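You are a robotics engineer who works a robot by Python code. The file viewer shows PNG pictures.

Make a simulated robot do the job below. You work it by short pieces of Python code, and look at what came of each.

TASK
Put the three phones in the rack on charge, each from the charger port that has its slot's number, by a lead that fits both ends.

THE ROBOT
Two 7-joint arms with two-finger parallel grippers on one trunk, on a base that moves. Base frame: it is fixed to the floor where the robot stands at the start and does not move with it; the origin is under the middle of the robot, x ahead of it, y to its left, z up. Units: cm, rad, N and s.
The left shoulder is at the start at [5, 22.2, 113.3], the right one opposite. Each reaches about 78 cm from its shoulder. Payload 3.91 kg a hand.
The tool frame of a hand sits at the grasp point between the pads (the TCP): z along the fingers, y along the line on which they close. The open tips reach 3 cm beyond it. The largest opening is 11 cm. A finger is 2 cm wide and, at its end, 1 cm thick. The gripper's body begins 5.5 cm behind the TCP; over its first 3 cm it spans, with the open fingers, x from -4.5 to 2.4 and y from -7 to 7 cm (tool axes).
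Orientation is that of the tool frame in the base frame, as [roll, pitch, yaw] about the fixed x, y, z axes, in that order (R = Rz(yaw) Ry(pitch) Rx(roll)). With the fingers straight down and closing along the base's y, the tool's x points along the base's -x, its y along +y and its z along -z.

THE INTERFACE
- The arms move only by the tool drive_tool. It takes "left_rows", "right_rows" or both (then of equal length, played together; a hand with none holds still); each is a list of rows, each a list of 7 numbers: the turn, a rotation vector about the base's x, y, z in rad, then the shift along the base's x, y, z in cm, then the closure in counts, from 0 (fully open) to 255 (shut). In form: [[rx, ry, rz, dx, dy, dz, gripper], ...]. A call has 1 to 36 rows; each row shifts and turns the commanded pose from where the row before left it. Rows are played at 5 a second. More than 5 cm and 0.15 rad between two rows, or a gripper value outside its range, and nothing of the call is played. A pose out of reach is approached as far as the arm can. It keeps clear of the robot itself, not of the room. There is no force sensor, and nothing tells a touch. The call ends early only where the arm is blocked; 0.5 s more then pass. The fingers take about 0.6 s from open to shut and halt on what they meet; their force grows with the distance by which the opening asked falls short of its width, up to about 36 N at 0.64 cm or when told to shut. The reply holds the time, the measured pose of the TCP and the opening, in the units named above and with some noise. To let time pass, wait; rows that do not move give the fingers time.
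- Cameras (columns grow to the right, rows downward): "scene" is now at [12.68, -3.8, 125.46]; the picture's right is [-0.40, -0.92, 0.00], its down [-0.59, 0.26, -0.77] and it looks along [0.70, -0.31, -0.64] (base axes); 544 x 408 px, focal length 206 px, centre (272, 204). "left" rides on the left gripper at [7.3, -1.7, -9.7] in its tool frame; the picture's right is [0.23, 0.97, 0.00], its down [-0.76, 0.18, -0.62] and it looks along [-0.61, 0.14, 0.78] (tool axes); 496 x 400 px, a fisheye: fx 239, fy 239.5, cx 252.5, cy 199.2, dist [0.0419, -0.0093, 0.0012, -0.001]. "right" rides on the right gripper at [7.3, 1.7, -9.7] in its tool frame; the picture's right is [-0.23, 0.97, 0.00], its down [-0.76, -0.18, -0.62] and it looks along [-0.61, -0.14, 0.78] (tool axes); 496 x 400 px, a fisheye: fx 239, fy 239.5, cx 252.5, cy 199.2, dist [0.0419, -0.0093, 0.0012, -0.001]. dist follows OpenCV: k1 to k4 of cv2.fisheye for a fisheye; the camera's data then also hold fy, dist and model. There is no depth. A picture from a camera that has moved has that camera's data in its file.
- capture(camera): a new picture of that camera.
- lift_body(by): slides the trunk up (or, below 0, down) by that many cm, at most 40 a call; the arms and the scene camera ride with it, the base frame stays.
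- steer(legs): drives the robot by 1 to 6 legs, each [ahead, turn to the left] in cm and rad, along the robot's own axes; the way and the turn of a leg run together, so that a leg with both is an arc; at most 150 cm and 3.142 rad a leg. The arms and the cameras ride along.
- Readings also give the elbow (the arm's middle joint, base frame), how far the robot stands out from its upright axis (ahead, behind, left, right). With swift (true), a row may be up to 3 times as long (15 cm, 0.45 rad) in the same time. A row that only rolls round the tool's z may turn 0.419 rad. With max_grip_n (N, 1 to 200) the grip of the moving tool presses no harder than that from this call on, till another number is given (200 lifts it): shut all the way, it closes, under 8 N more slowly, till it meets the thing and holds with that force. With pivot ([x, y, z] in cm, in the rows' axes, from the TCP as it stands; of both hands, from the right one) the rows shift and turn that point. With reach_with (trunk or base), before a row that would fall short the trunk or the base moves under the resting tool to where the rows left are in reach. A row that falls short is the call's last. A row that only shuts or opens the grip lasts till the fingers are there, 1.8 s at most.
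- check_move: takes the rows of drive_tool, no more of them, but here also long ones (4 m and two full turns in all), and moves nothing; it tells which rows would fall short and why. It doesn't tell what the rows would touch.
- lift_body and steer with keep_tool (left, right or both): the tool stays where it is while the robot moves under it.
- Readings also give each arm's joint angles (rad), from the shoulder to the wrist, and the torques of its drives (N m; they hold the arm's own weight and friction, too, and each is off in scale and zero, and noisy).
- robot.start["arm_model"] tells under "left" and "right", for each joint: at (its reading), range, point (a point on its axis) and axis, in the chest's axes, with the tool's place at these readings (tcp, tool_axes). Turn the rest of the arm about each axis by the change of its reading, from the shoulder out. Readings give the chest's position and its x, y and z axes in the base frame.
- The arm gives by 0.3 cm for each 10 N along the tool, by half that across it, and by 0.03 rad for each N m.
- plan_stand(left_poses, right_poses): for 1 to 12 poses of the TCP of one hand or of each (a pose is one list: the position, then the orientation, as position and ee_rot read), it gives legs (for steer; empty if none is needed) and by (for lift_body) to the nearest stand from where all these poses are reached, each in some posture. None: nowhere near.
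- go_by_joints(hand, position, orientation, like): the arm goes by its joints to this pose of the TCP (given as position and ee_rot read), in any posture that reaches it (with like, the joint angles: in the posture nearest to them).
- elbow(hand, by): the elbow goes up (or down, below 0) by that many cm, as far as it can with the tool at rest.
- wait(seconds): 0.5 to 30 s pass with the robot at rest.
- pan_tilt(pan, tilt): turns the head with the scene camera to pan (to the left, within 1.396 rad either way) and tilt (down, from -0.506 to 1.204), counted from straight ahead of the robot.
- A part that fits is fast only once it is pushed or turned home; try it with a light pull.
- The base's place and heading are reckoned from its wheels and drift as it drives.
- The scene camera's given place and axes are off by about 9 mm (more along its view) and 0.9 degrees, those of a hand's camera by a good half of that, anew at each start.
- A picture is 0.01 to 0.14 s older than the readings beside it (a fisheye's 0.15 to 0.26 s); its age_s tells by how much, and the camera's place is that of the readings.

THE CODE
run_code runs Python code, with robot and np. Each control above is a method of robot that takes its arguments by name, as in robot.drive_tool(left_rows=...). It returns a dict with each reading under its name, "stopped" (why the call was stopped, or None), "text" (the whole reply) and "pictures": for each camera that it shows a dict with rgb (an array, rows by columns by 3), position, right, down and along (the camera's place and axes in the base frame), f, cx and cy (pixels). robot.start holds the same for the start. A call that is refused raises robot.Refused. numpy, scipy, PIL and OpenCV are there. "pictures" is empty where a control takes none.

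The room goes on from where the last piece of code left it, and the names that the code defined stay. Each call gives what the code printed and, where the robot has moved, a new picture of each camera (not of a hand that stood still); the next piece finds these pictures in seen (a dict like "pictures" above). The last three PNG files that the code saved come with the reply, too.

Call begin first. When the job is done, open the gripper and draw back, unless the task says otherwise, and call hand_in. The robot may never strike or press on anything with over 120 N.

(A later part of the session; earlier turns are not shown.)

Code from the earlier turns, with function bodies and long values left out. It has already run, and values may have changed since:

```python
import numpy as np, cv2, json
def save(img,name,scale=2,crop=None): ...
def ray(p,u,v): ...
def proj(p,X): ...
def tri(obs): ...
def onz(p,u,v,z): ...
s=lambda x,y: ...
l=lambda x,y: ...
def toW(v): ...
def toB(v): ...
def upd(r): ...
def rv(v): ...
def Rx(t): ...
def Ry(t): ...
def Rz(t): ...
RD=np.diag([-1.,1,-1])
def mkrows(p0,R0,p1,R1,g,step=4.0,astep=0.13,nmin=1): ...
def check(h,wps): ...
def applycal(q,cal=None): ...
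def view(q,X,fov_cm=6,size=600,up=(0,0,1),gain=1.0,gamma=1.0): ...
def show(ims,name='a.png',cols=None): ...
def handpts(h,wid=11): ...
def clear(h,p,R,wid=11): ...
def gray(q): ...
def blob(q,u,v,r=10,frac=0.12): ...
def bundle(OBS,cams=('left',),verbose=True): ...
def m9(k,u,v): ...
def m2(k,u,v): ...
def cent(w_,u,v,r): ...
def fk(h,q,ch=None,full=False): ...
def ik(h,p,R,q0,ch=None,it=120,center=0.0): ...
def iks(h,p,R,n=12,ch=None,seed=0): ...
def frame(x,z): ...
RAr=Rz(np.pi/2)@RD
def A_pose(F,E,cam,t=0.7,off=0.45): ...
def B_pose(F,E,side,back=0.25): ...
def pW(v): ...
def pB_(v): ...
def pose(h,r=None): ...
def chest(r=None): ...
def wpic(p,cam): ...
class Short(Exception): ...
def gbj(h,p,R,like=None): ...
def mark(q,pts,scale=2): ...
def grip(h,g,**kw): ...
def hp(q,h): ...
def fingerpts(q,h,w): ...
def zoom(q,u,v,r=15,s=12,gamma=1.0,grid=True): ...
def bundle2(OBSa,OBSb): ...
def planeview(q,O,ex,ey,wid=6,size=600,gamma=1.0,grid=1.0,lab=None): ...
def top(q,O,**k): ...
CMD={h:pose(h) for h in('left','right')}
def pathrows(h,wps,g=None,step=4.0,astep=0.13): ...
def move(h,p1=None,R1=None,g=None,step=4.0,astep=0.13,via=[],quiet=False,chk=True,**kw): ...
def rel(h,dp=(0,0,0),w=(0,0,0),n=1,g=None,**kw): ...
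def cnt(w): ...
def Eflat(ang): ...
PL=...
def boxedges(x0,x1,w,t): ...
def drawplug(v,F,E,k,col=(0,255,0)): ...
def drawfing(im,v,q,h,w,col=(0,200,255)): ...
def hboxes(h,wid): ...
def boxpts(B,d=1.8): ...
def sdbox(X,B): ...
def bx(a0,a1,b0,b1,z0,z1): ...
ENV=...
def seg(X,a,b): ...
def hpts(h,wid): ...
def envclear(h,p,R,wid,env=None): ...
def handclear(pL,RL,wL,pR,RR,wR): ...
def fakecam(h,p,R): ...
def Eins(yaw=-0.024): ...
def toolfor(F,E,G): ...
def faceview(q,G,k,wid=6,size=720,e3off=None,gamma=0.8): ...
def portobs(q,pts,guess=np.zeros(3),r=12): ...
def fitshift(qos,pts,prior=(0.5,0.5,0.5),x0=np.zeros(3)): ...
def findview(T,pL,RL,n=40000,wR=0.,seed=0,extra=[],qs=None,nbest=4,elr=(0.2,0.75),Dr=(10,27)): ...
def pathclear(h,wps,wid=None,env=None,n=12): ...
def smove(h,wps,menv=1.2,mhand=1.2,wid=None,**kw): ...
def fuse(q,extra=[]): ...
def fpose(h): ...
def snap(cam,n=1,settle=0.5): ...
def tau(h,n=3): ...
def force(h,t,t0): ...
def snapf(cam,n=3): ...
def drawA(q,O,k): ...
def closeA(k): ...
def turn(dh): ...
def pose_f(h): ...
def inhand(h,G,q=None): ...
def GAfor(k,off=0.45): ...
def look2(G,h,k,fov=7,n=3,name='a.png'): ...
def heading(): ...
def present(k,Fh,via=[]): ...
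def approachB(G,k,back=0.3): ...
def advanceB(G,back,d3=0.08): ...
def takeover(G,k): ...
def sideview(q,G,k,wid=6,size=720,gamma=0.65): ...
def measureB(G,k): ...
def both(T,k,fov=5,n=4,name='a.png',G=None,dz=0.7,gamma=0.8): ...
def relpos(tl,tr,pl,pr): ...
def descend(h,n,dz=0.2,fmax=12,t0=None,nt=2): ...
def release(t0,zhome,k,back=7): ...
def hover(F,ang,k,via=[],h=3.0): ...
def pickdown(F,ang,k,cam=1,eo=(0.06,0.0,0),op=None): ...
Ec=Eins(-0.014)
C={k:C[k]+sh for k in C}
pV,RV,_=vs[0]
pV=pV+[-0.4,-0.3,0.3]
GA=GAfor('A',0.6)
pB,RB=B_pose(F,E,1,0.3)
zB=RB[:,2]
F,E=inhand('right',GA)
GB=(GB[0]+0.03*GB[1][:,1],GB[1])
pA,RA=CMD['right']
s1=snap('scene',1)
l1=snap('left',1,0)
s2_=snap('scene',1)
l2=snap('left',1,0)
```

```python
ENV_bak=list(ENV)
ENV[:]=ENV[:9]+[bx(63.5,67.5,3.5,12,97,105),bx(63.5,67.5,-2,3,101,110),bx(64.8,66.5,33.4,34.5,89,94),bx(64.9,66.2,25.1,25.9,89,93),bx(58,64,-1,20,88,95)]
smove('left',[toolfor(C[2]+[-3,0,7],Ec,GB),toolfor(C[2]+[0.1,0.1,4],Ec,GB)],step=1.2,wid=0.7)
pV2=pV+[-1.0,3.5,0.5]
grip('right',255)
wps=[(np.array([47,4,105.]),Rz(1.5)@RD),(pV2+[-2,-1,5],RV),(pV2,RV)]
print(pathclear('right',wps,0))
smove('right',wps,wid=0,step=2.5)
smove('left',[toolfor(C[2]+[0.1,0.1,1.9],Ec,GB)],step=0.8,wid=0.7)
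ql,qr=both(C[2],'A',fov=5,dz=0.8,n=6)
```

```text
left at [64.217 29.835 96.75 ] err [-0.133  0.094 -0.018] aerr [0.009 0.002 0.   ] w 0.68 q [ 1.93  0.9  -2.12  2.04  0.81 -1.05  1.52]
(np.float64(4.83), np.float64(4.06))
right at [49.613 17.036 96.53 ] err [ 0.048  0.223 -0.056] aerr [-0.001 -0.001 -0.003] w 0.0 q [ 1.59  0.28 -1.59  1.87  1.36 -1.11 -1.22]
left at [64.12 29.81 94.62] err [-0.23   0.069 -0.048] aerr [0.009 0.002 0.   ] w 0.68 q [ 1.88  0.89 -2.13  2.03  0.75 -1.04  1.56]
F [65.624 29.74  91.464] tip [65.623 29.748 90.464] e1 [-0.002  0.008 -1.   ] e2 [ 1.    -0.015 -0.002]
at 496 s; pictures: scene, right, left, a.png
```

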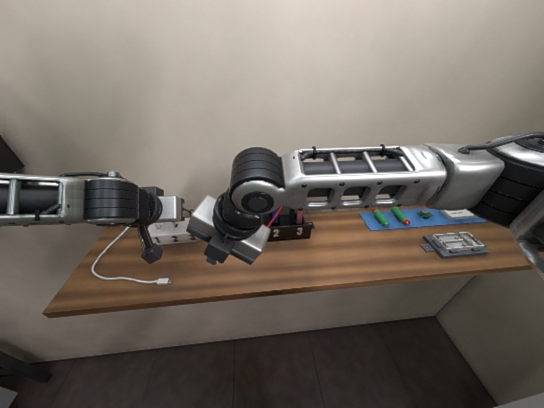

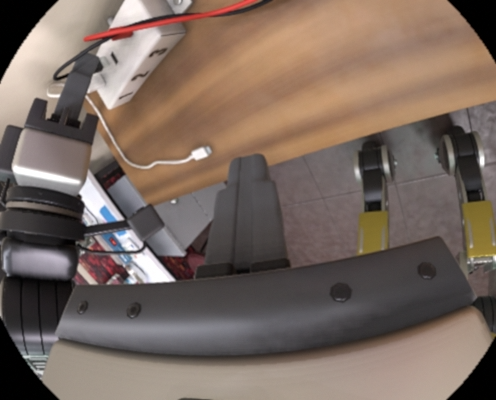

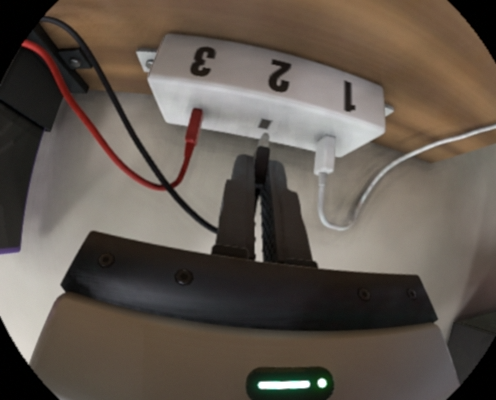

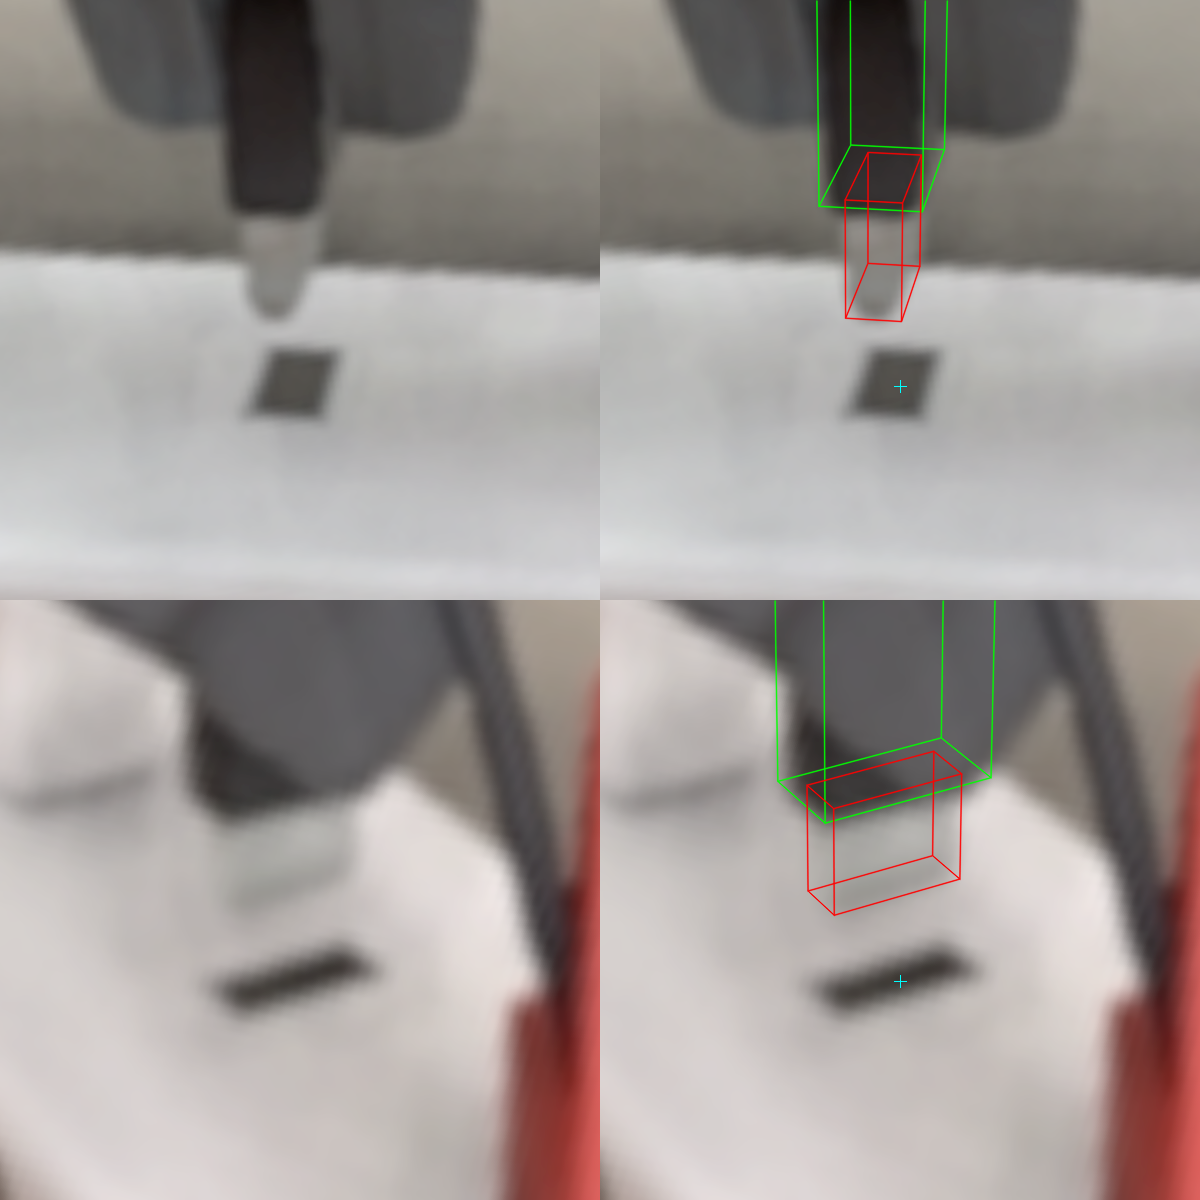

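```python
d,T=relpos((284,293),(286,893),(294,383),(296,980))
rel('left',d+[0,0,0.25],n=3)
both(T,'A',fov=5,dz=0.6,n=4,name='b.png')
t0=descend('left',3,0.2,5)
ql,qr=both(T,'A',fov=5,dz=0.6,n=4)
```

```text
tip (array([65.64 , 29.738, 90.412]), [0.03, 0.03]) port (array([65.694, 29.665, 89.572]), [0.02, 0.02]) port-tip [ 0.053 -0.073 -0.84 ]
F [65.844 29.756 90.872] tip [65.843 29.763 89.872] e1 [-0.002  0.007 -1.   ] e2 [ 1.    -0.015 -0.002]
cmd z 93.88 meas [64.353 29.685 93.932] F_z 90.71 force [-0.2 -0.1  0.2]
cmd z 93.68 meas [64.39  29.633 93.786] F_z 90.57 force [-0.6 -0.5  2. ]
cmd z 93.48 meas [64.297 29.609 93.651] F_z 90.44 force [-0.5 -0.   3.4]
F [65.772 29.587 90.461] tip [65.771 29.595 89.461] e1 [-0.     0.008 -1.   ] e2 [ 1.    -0.014 -0.001]
at 502 s; pictures: scene, left, b.png, a.png
```

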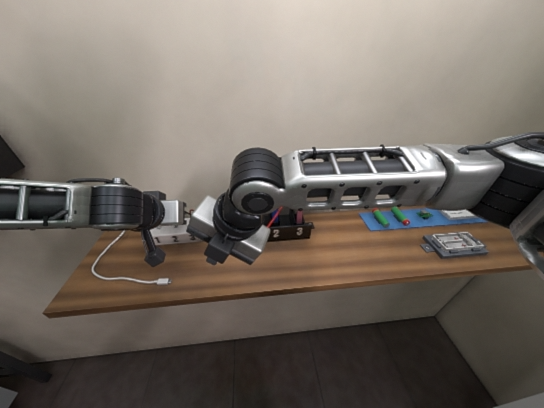

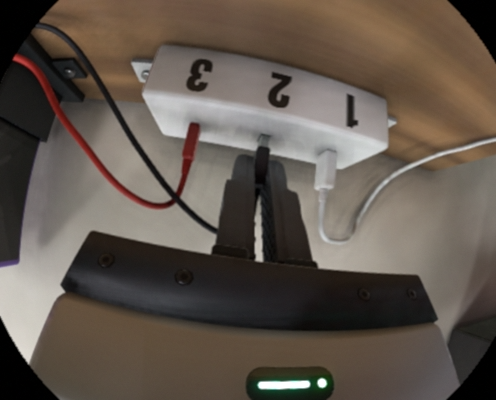

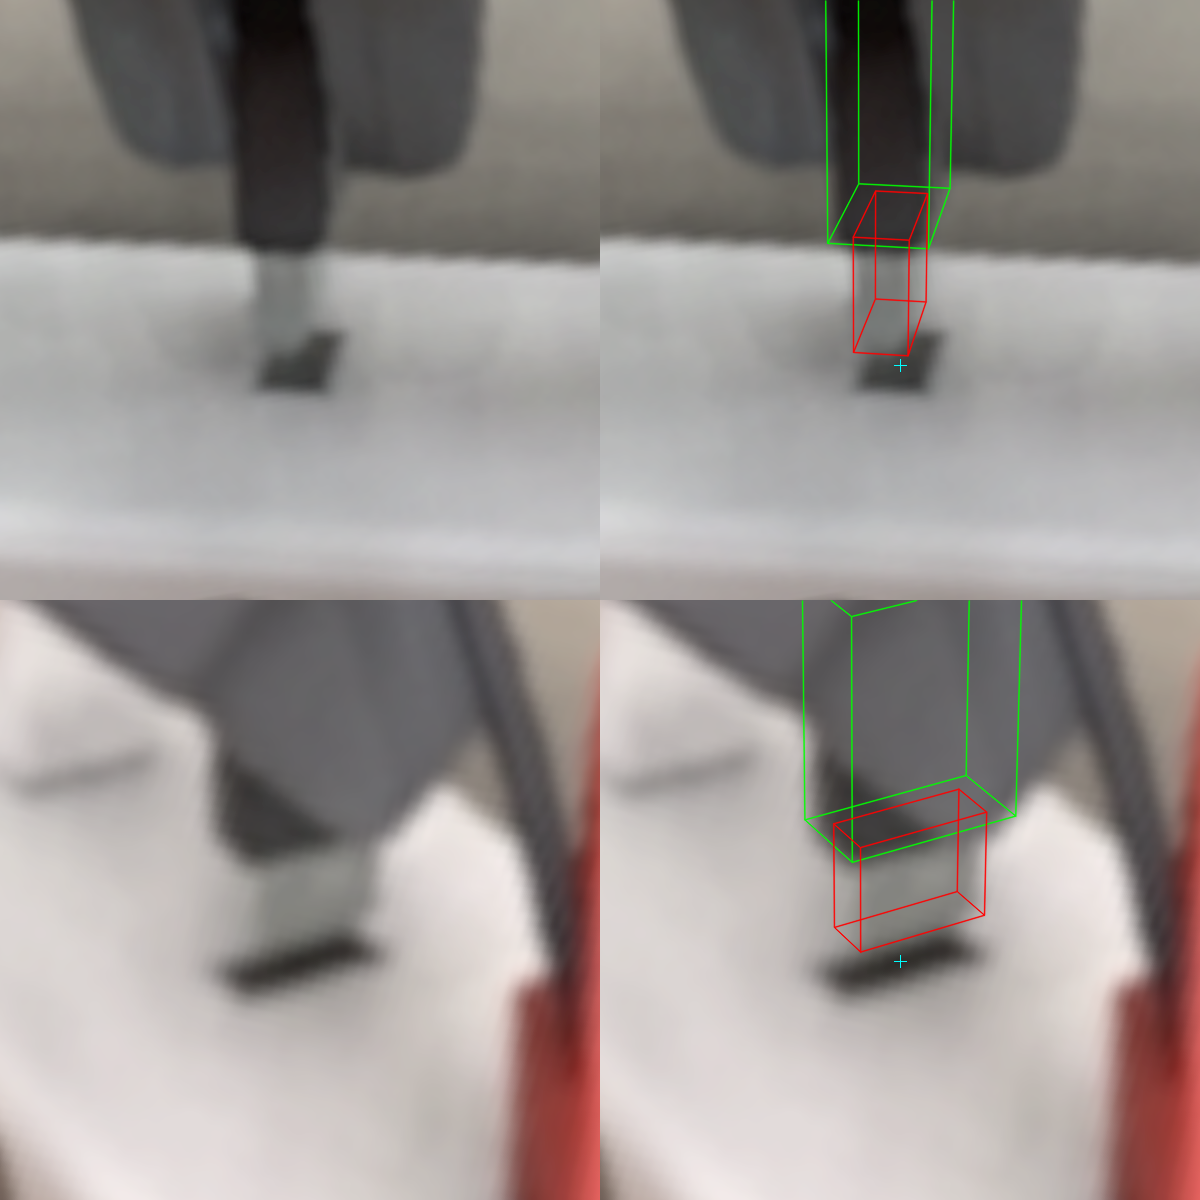

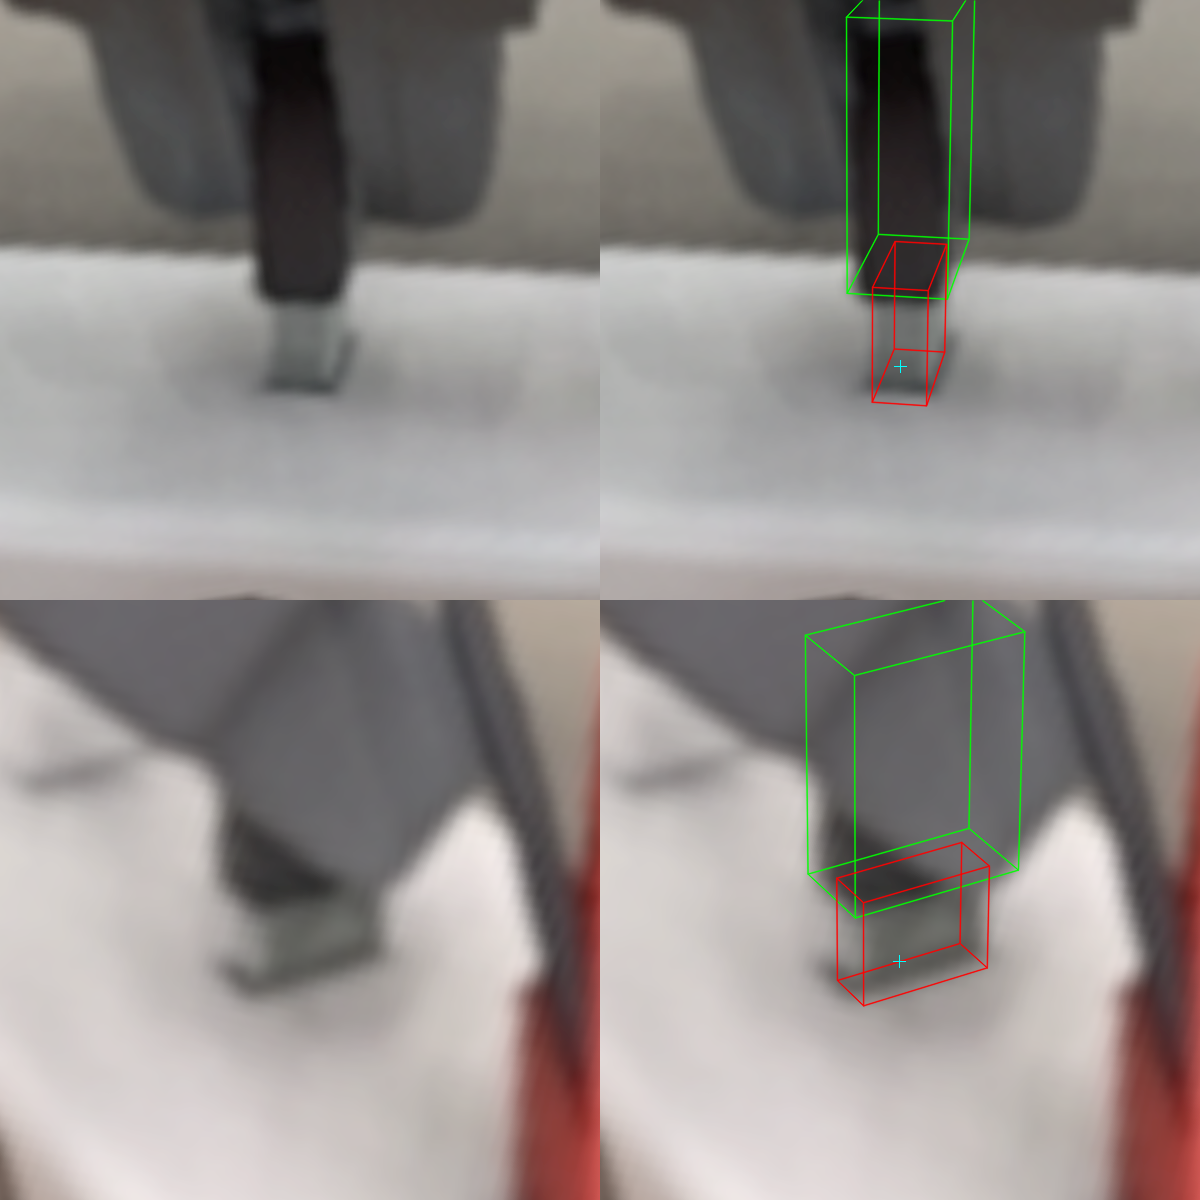

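```python
rel('left',(-0.14,0,0))
descend('left',10,0.2,15,t0)
ql,qr=both(T,'A',fov=5,dz=0.6,n=4)
```

```text
cmd z 93.28 meas [64.202 29.636 93.517] F_z 90.31 force [0.5 0.1 4.9]
cmd z 93.08 meas [64.218 29.601 93.478] F_z 90.28 force [-0.3  0.5  7.2]
cmd z 92.88 meas [64.133 29.632 93.419] F_z 90.22 force [-0.8  0.8  9.1]
cmd z 92.68 meas [64.262 29.655 93.057] F_z 89.85 force [-0.7  1.   8.1]
cmd z 92.48 meas [64.174 29.645 92.944] F_z 89.74 force [1.7 0.3 7.5]
cmd z 92.28 meas [64.162 29.627 92.918] F_z 89.72 force [1.8 0.4 9.4]
cmd z 92.08 meas [64.133 29.637 92.878] F_z 89.68 force [-1.7  3.1 13.8]
cmd z 91.88 meas [64.111 29.63  92.889] F_z 89.70 force [-2.3  2.5 17.3]
F [65.737 29.638 89.694] tip [65.754 29.644 88.694] e1 [ 0.017  0.006 -1.   ] e2 [ 1.    -0.01   0.017]
at 510 s; pictures: scene, left, a.png
```

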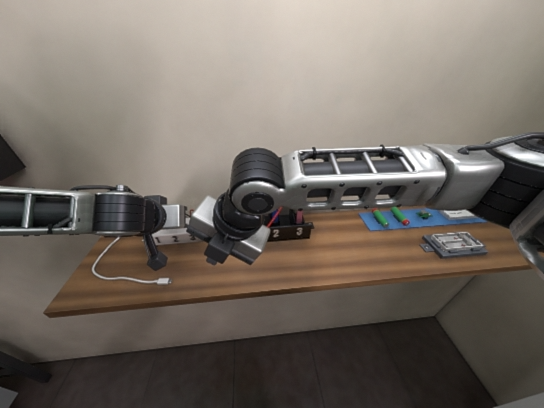

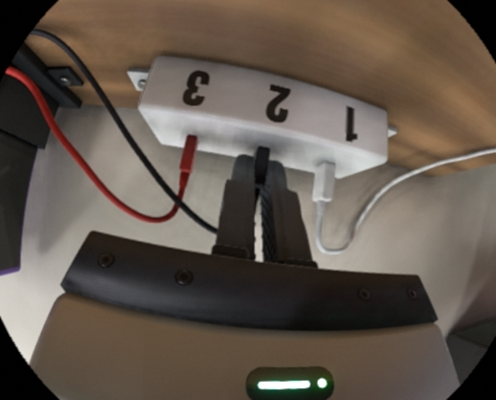

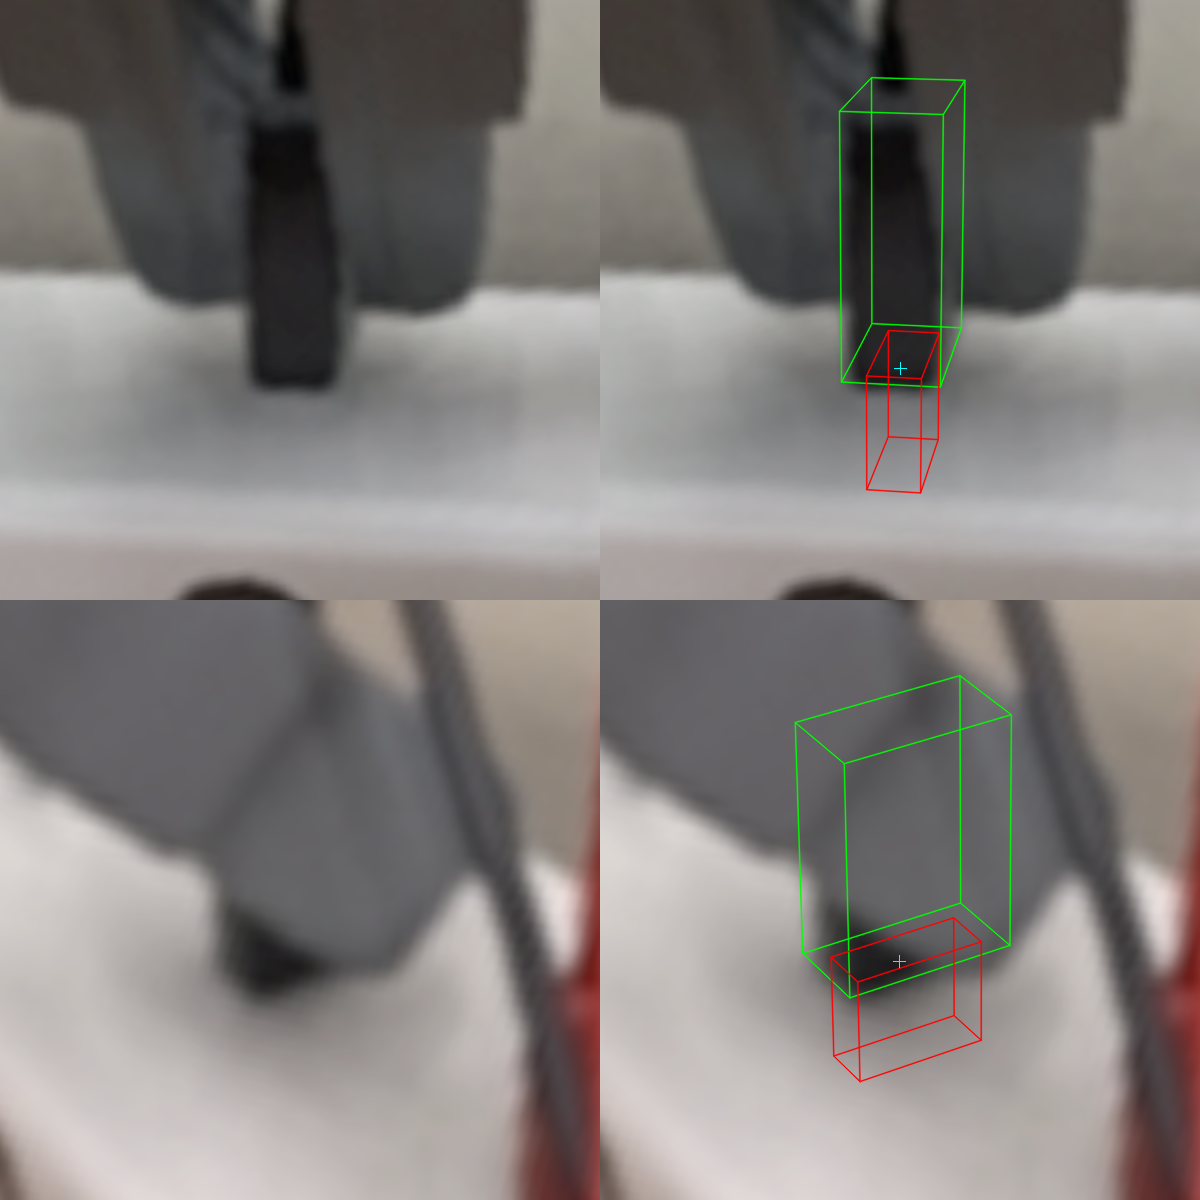

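```python
release(t0,92.98,'A')
ql,qr=both(T,'A',G=(GB[0]+[0,0,7],GB[1]))
open('c.png','wb').write(open('a.png','rb').read())
pL,RL=CMD['left']
move('left',[50,38,112],Ry(-0.4)@RD,via=[(pL+[-2,2,6],RL)])
smove('right',[(pV2+[-2,-3,8],RV),([48,4,107],RAr)],menv=1.0)
turn(0.38)
ENV.append(bx(61,68,20,36,89,98))
q=snap('right',3)
show([planeview(q,[54,31,86.5],[0,-1,0],[1,0,0],20,800,0.8,5.0)],'b.png')
```

```text
force [1.186 1.199 3.827] [64.234 29.61  92.92 ]
left at [59.267 29.793 97.63 ] err [-0.087  0.056 -0.05 ] aerr [ 0.005 -0.005  0.003] w 2.17 q [ 1.97  0.98 -2.11  2.25  0.78 -1.17  1.59]
F [65.734 29.767 89.48 ] tip [65.738 29.771 88.48 ] e1 [ 0.004  0.004 -1.   ] e2 [ 1.    -0.011  0.004]
left at [ 49.981  37.992 112.07 ] err [-0.019 -0.008  0.07 ] aerr [ 0.003  0.003 -0.004] w 2.17 q [ 2.45  1.27 -1.92  2.19  1.73 -1.62  0.99]
right at [ 48.058   4.35  107.03 ] err [0.058 0.35  0.03 ] aerr [-0.    -0.005 -0.   ] w 0.0 q [ 1.91  0.4  -1.54  1.76  1.91 -1.67 -0.29]
None [  9.917  12.42  113.31 ] 0.27490391994470814 [ 37.793  50.955 112.168] [ 48.366  18.922 107.14 ]
at 523 s; pictures: scene, right, left, a.png, c.png, b.png
```

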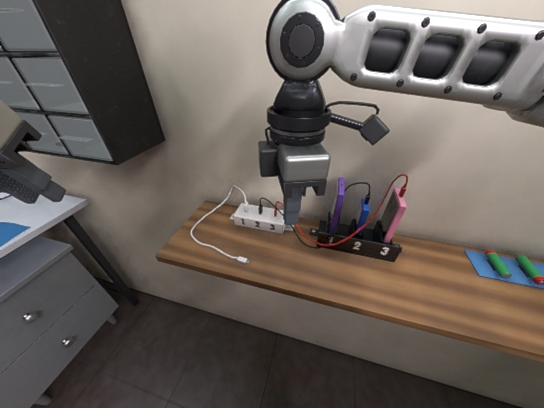

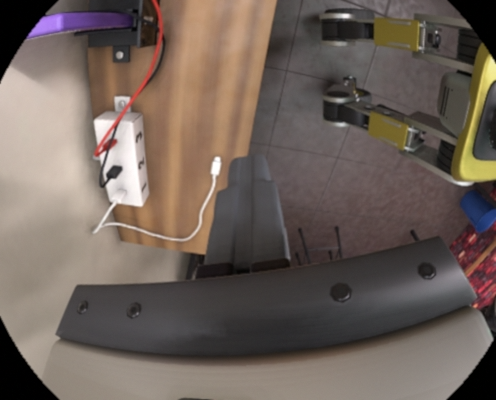

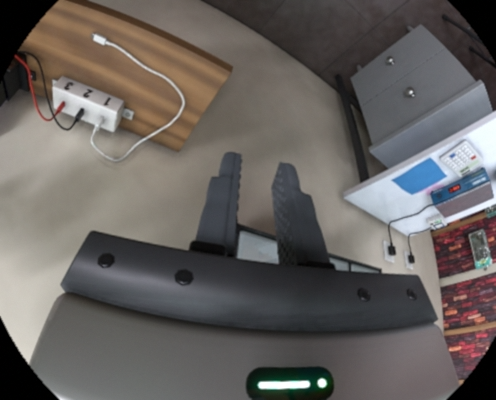

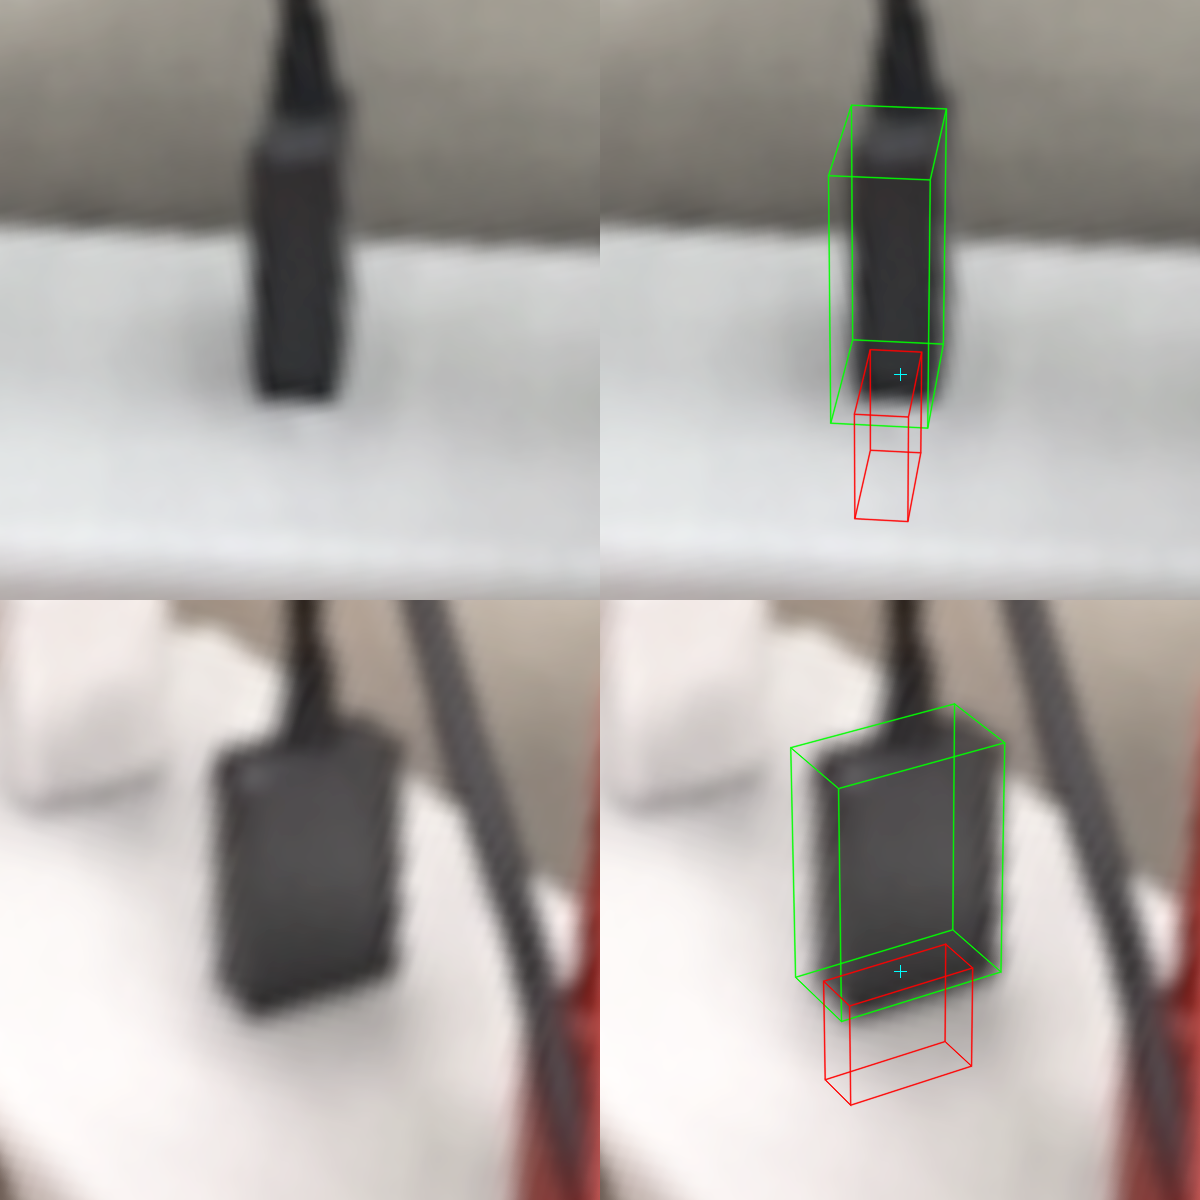

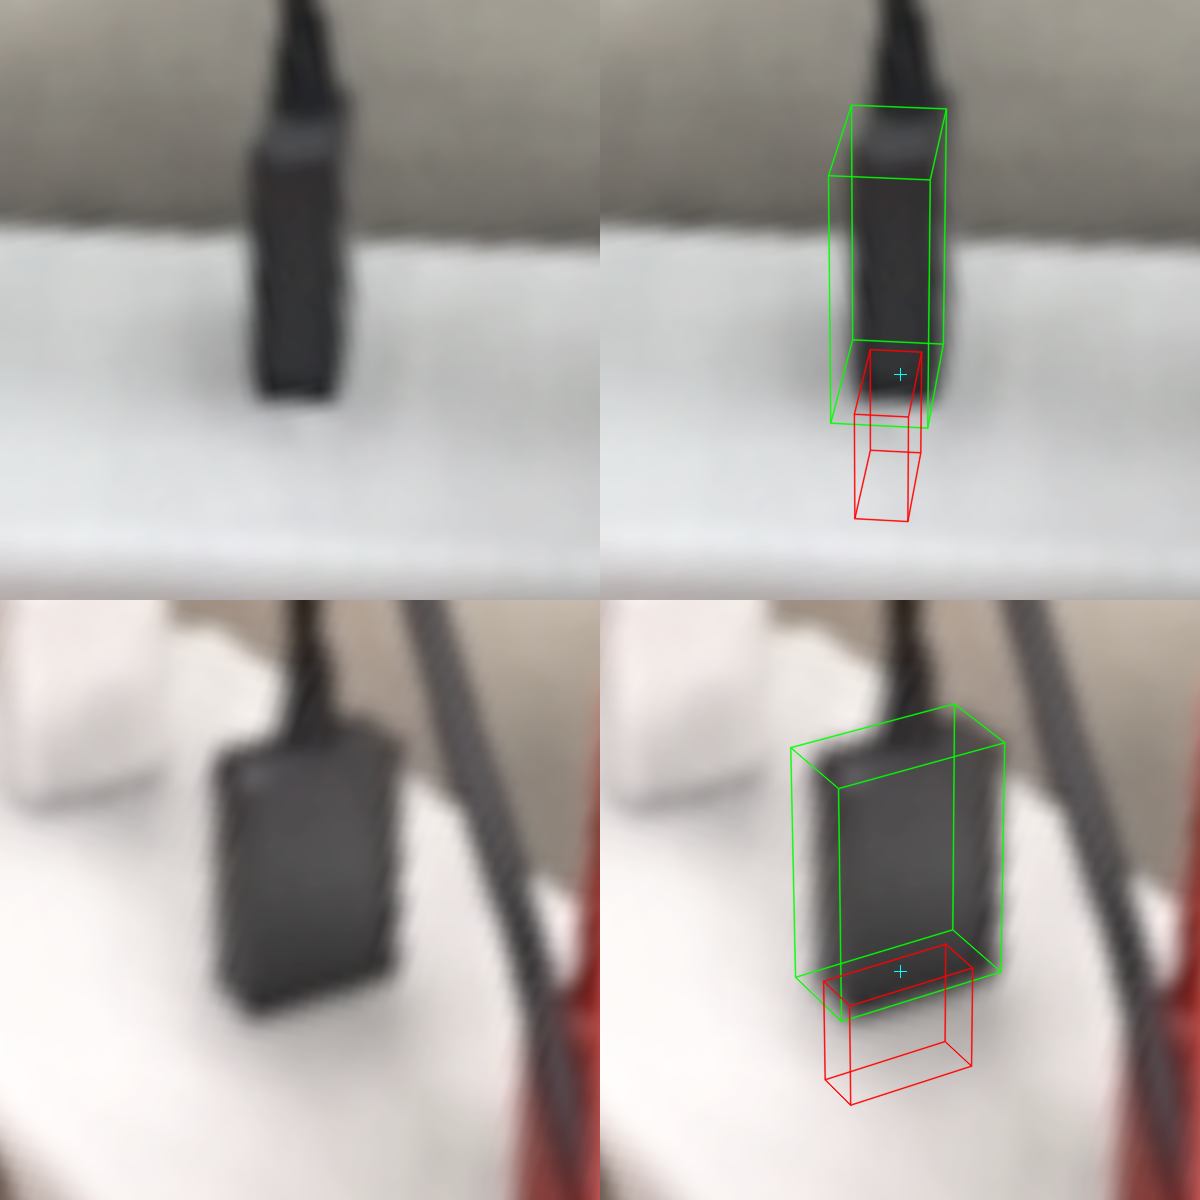

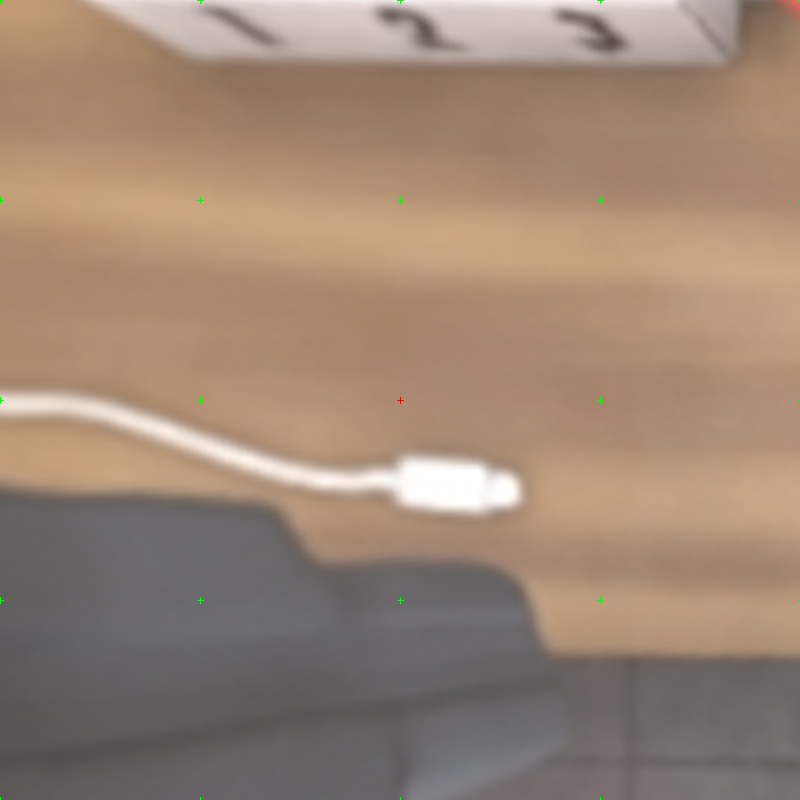

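```python
PL['W']=dict(L=2.2,w=1.25,t=0.68,tl=0.7,tw=0.83,tt=0.25)
Fp,ang=np.array([51.8,28.8]),-np.pi/2-0.09
q=hover(Fp,ang,'W')
```

```text
right at [51.877 28.466 92.   ] err [ 0.118  0.114 -0.03 ] aerr [-0.003 -0.001  0.008] w 2.75 q [ 1.65  0.09 -1.74  1.39  1.68 -1.42  0.08]
at 526 s; pictures: scene, right, a.png
```

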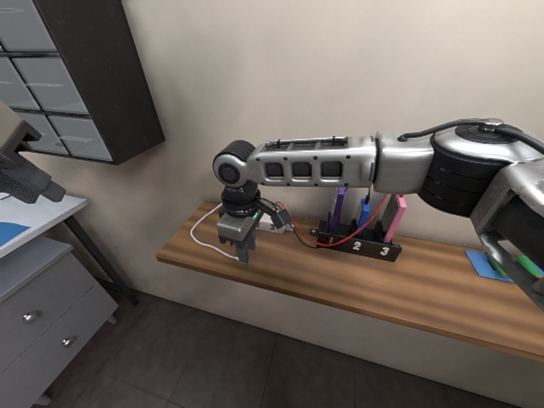

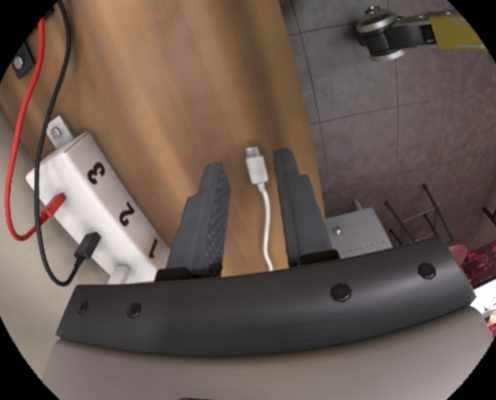

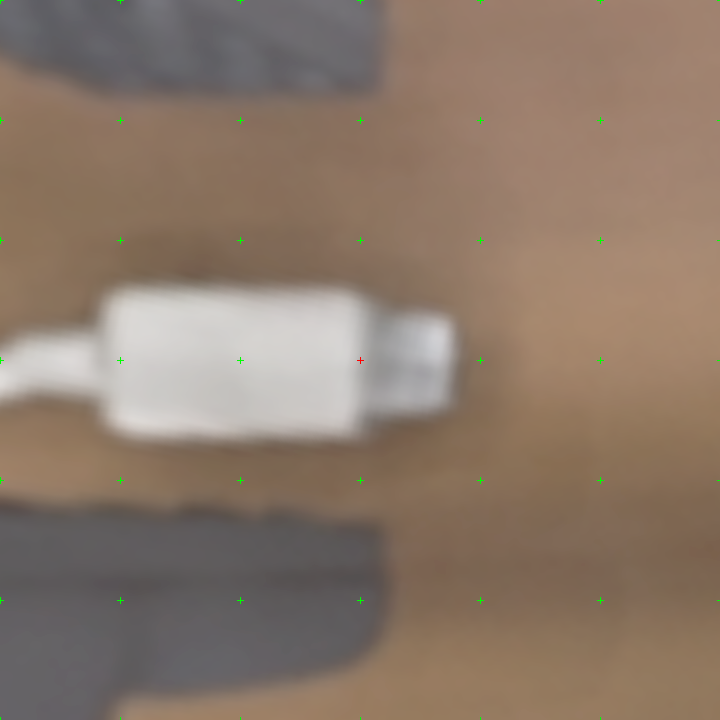

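```python
q=pickdown(Fp+[0,-0.0],ang-0.01,'W',op=2.6)
closeA('W')
move('right',CMD['right'][0]+[0,-1,6],step=1.5)
smove('right',[(np.array([49,24,102.]),Rz(1.3)@RD)],step=2)
turn(-0.36)
GA=GAfor('W',0.45)
present('W',[51,9,104])
s1=snap('scene',1)
show([cv2.resize(s1['rgb'][100:320,60:380],None,fx=3,fy=3,interpolation=cv2.INTER_CUBIC)],'b.png')
```

```text
89.23 [51.644 28.285 89.25 ] [ 0.1 -0.2  0.5]
89.13 [51.708 28.271 89.193] [ 0.3 -0.2  0.3]
89.03 [51.696 28.302 89.114] [ 0.2 -0.1 -0.1]
88.93 [51.699 28.297 89.091] [ 0.  -0.1  2.4]
width 1.11 [51.64  28.223 89.133]
right at [51.596 27.251 95.07 ] err [-0.073 -0.054 -0.03 ] aerr [-0.002 -0.001 -0.003] w 1.11 q [ 1.7   0.13 -1.72  1.45  1.72 -1.46  0.11]
right at [ 48.911  23.995 101.94 ] err [-0.089 -0.005 -0.06 ] aerr [-0.    -0.001  0.002] w 1.11 q [ 1.84  0.24 -1.64  1.64  1.84 -1.55  0.35]
None [  9.822  12.592 113.16 ] -0.09321894586019949 [ 49.722  38.438 111.993] [ 50.374   9.264 101.856]
right at [ 49.752   7.49  105.76 ] err [ 0.099  0.112 -0.046] aerr [-0.001  0.004 -0.003] w 1.11 q [ 1.78  0.7  -1.52  2.16  1.44 -1.03  0.6 ]
at 542 s; pictures: scene, right, left, a.png, b.png
```

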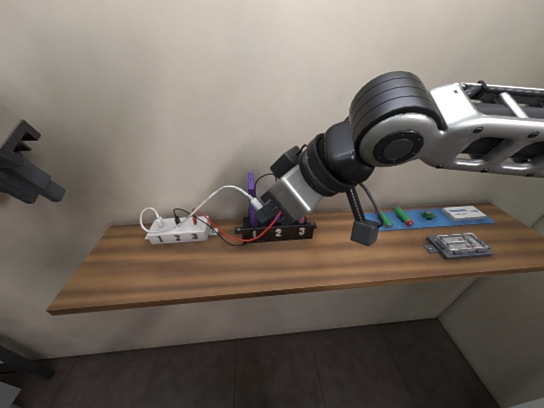

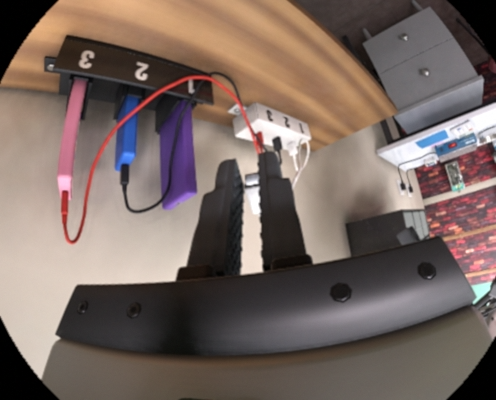

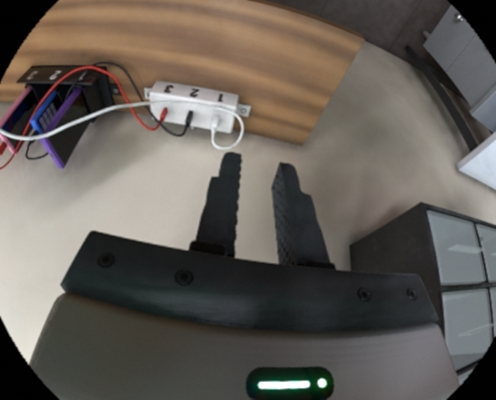

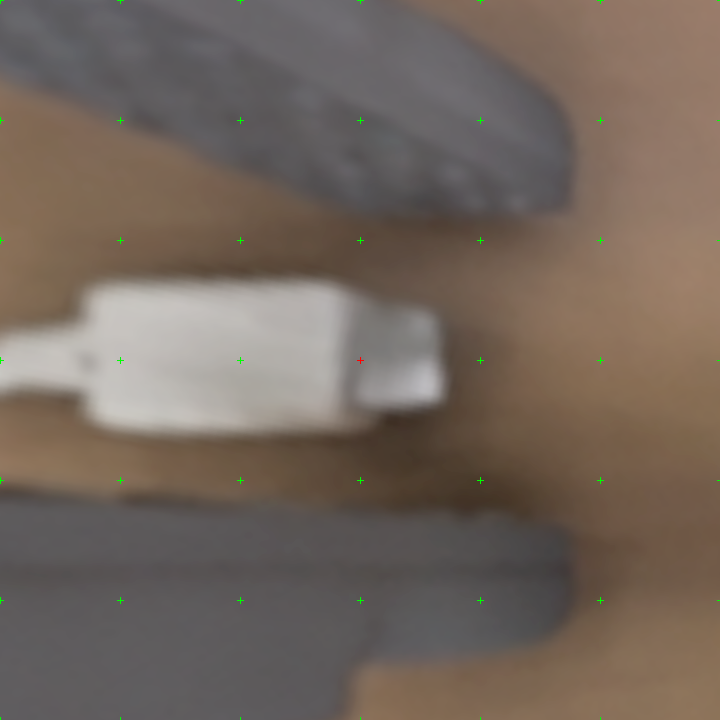

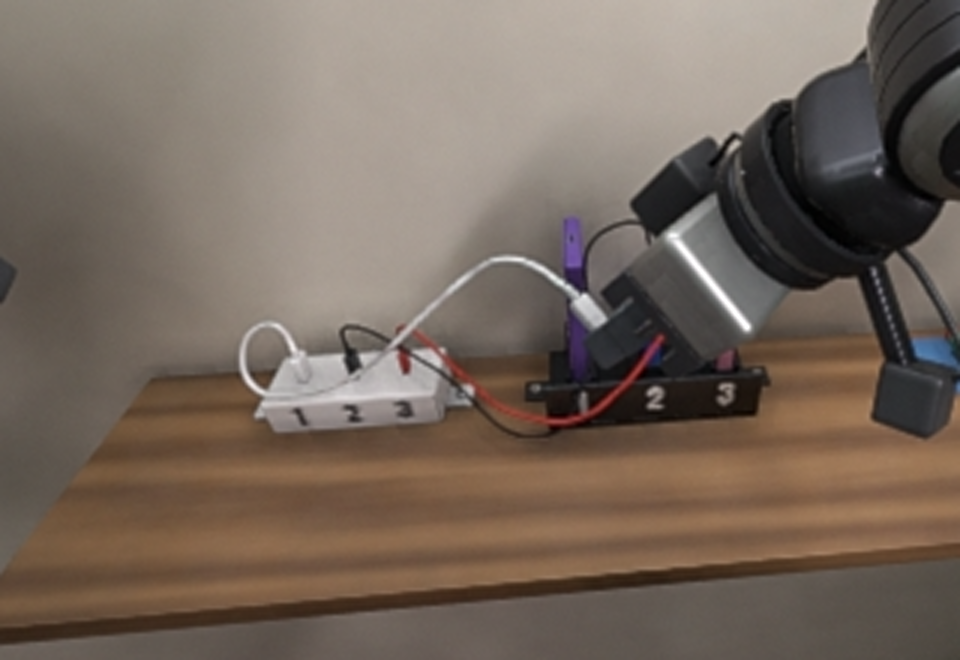

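```python
GA=GAfor('W',0.58); GA[0][2]+=0.05
F,E=inhand('right',GA); pB,RB=B_pose(F,E,1,0.3); zB=RB[:,2]
smove('left',[(pB-15*zB+[-2,0,4],RB),(pB-8*zB,RB)],g=cnt(2.6),mhand=0.8)
l1=snap('left',1); s1=snap('scene',1,0)
move('left',pB-3.5*zB,RB,step=1.2)
ql,qr=look2(GA,'right','W')
show([l1,s1],'b.png')
```

```text
left at [ 50.093  18.735 109.94 ] err [ 0.008 -0.019  0.217] aerr [0.006 0.001 0.001] w 2.59 q [ 2.06  1.18 -1.92  2.2   2.26 -0.52  0.48]
left at [ 50.913  14.827 107.79 ] err [-0.044 -0.017  0.116] aerr [-0.005  0.005 -0.   ] w 2.59 q [ 2.05  1.02 -2.    2.18  2.2  -0.36  0.55]
at 547 s; pictures: scene, left, a.png, b.png
```

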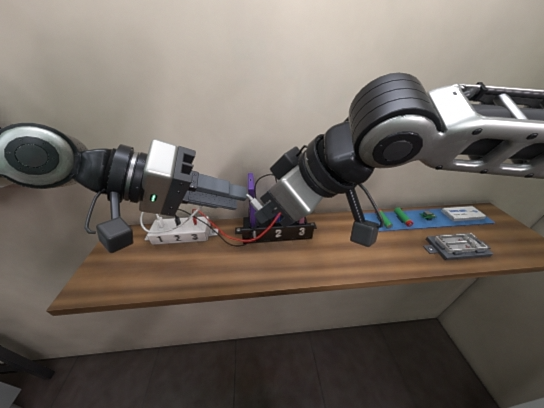

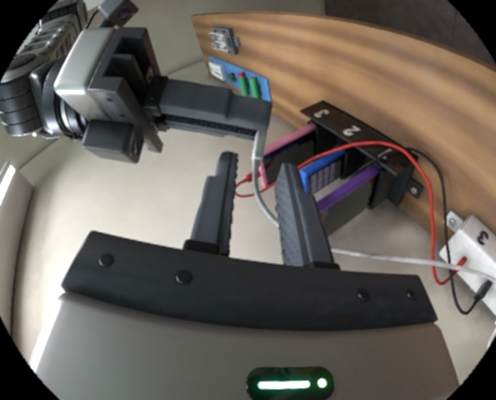

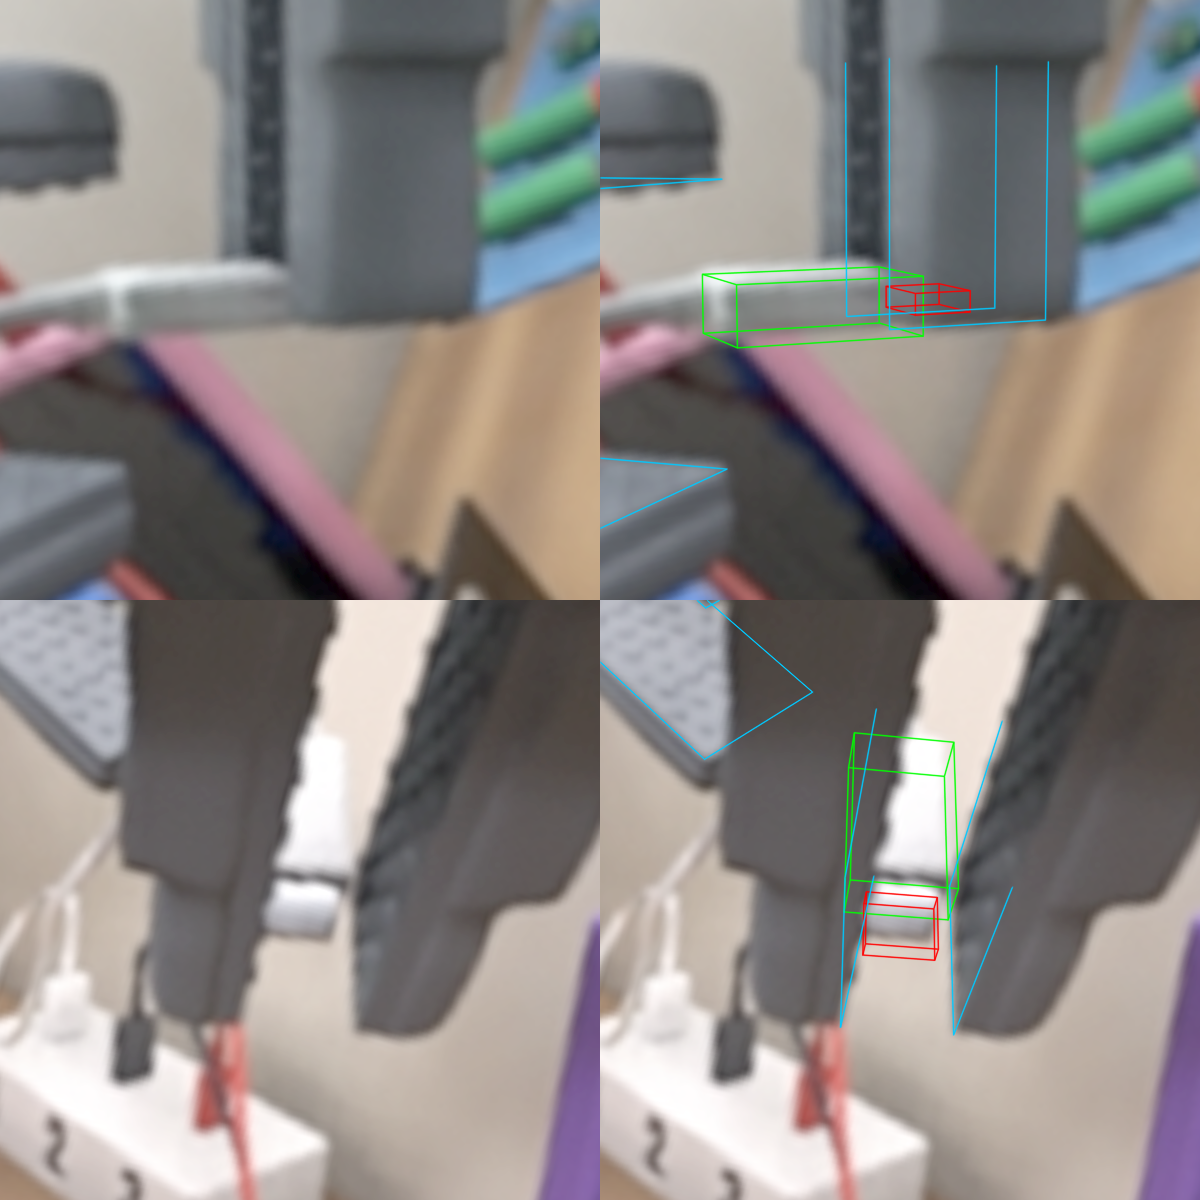

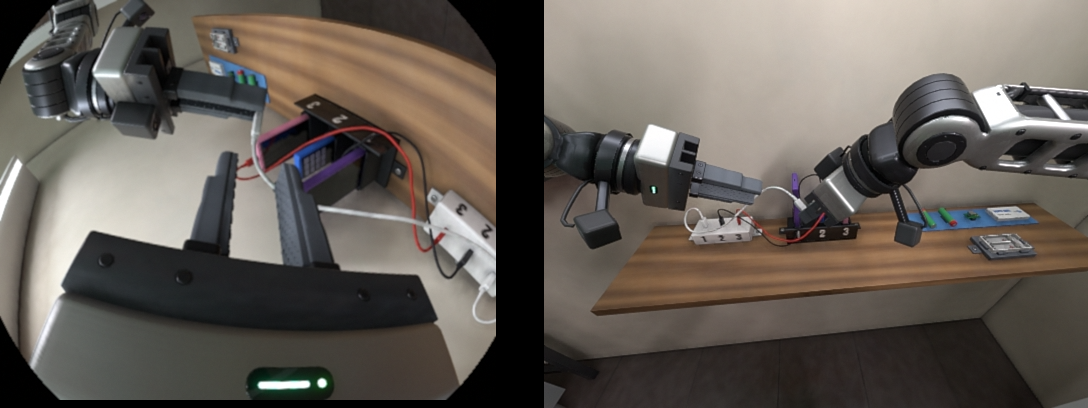

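```python
GA[0][0]=-0.7
advanceB(GA,0.28,0.08)
look2(GA,'right','W',name='b.png')
GB=takeover(GA,'W'); ql,qr=measureB(GB,'W')
```

```text
corner in plug frame [-0.275 -0.015  0.068]
widths 0.56 1.11
[1.124 0.    3.196] 0.56
at 554 s; pictures: scene, right, left, b.png, a.png
```

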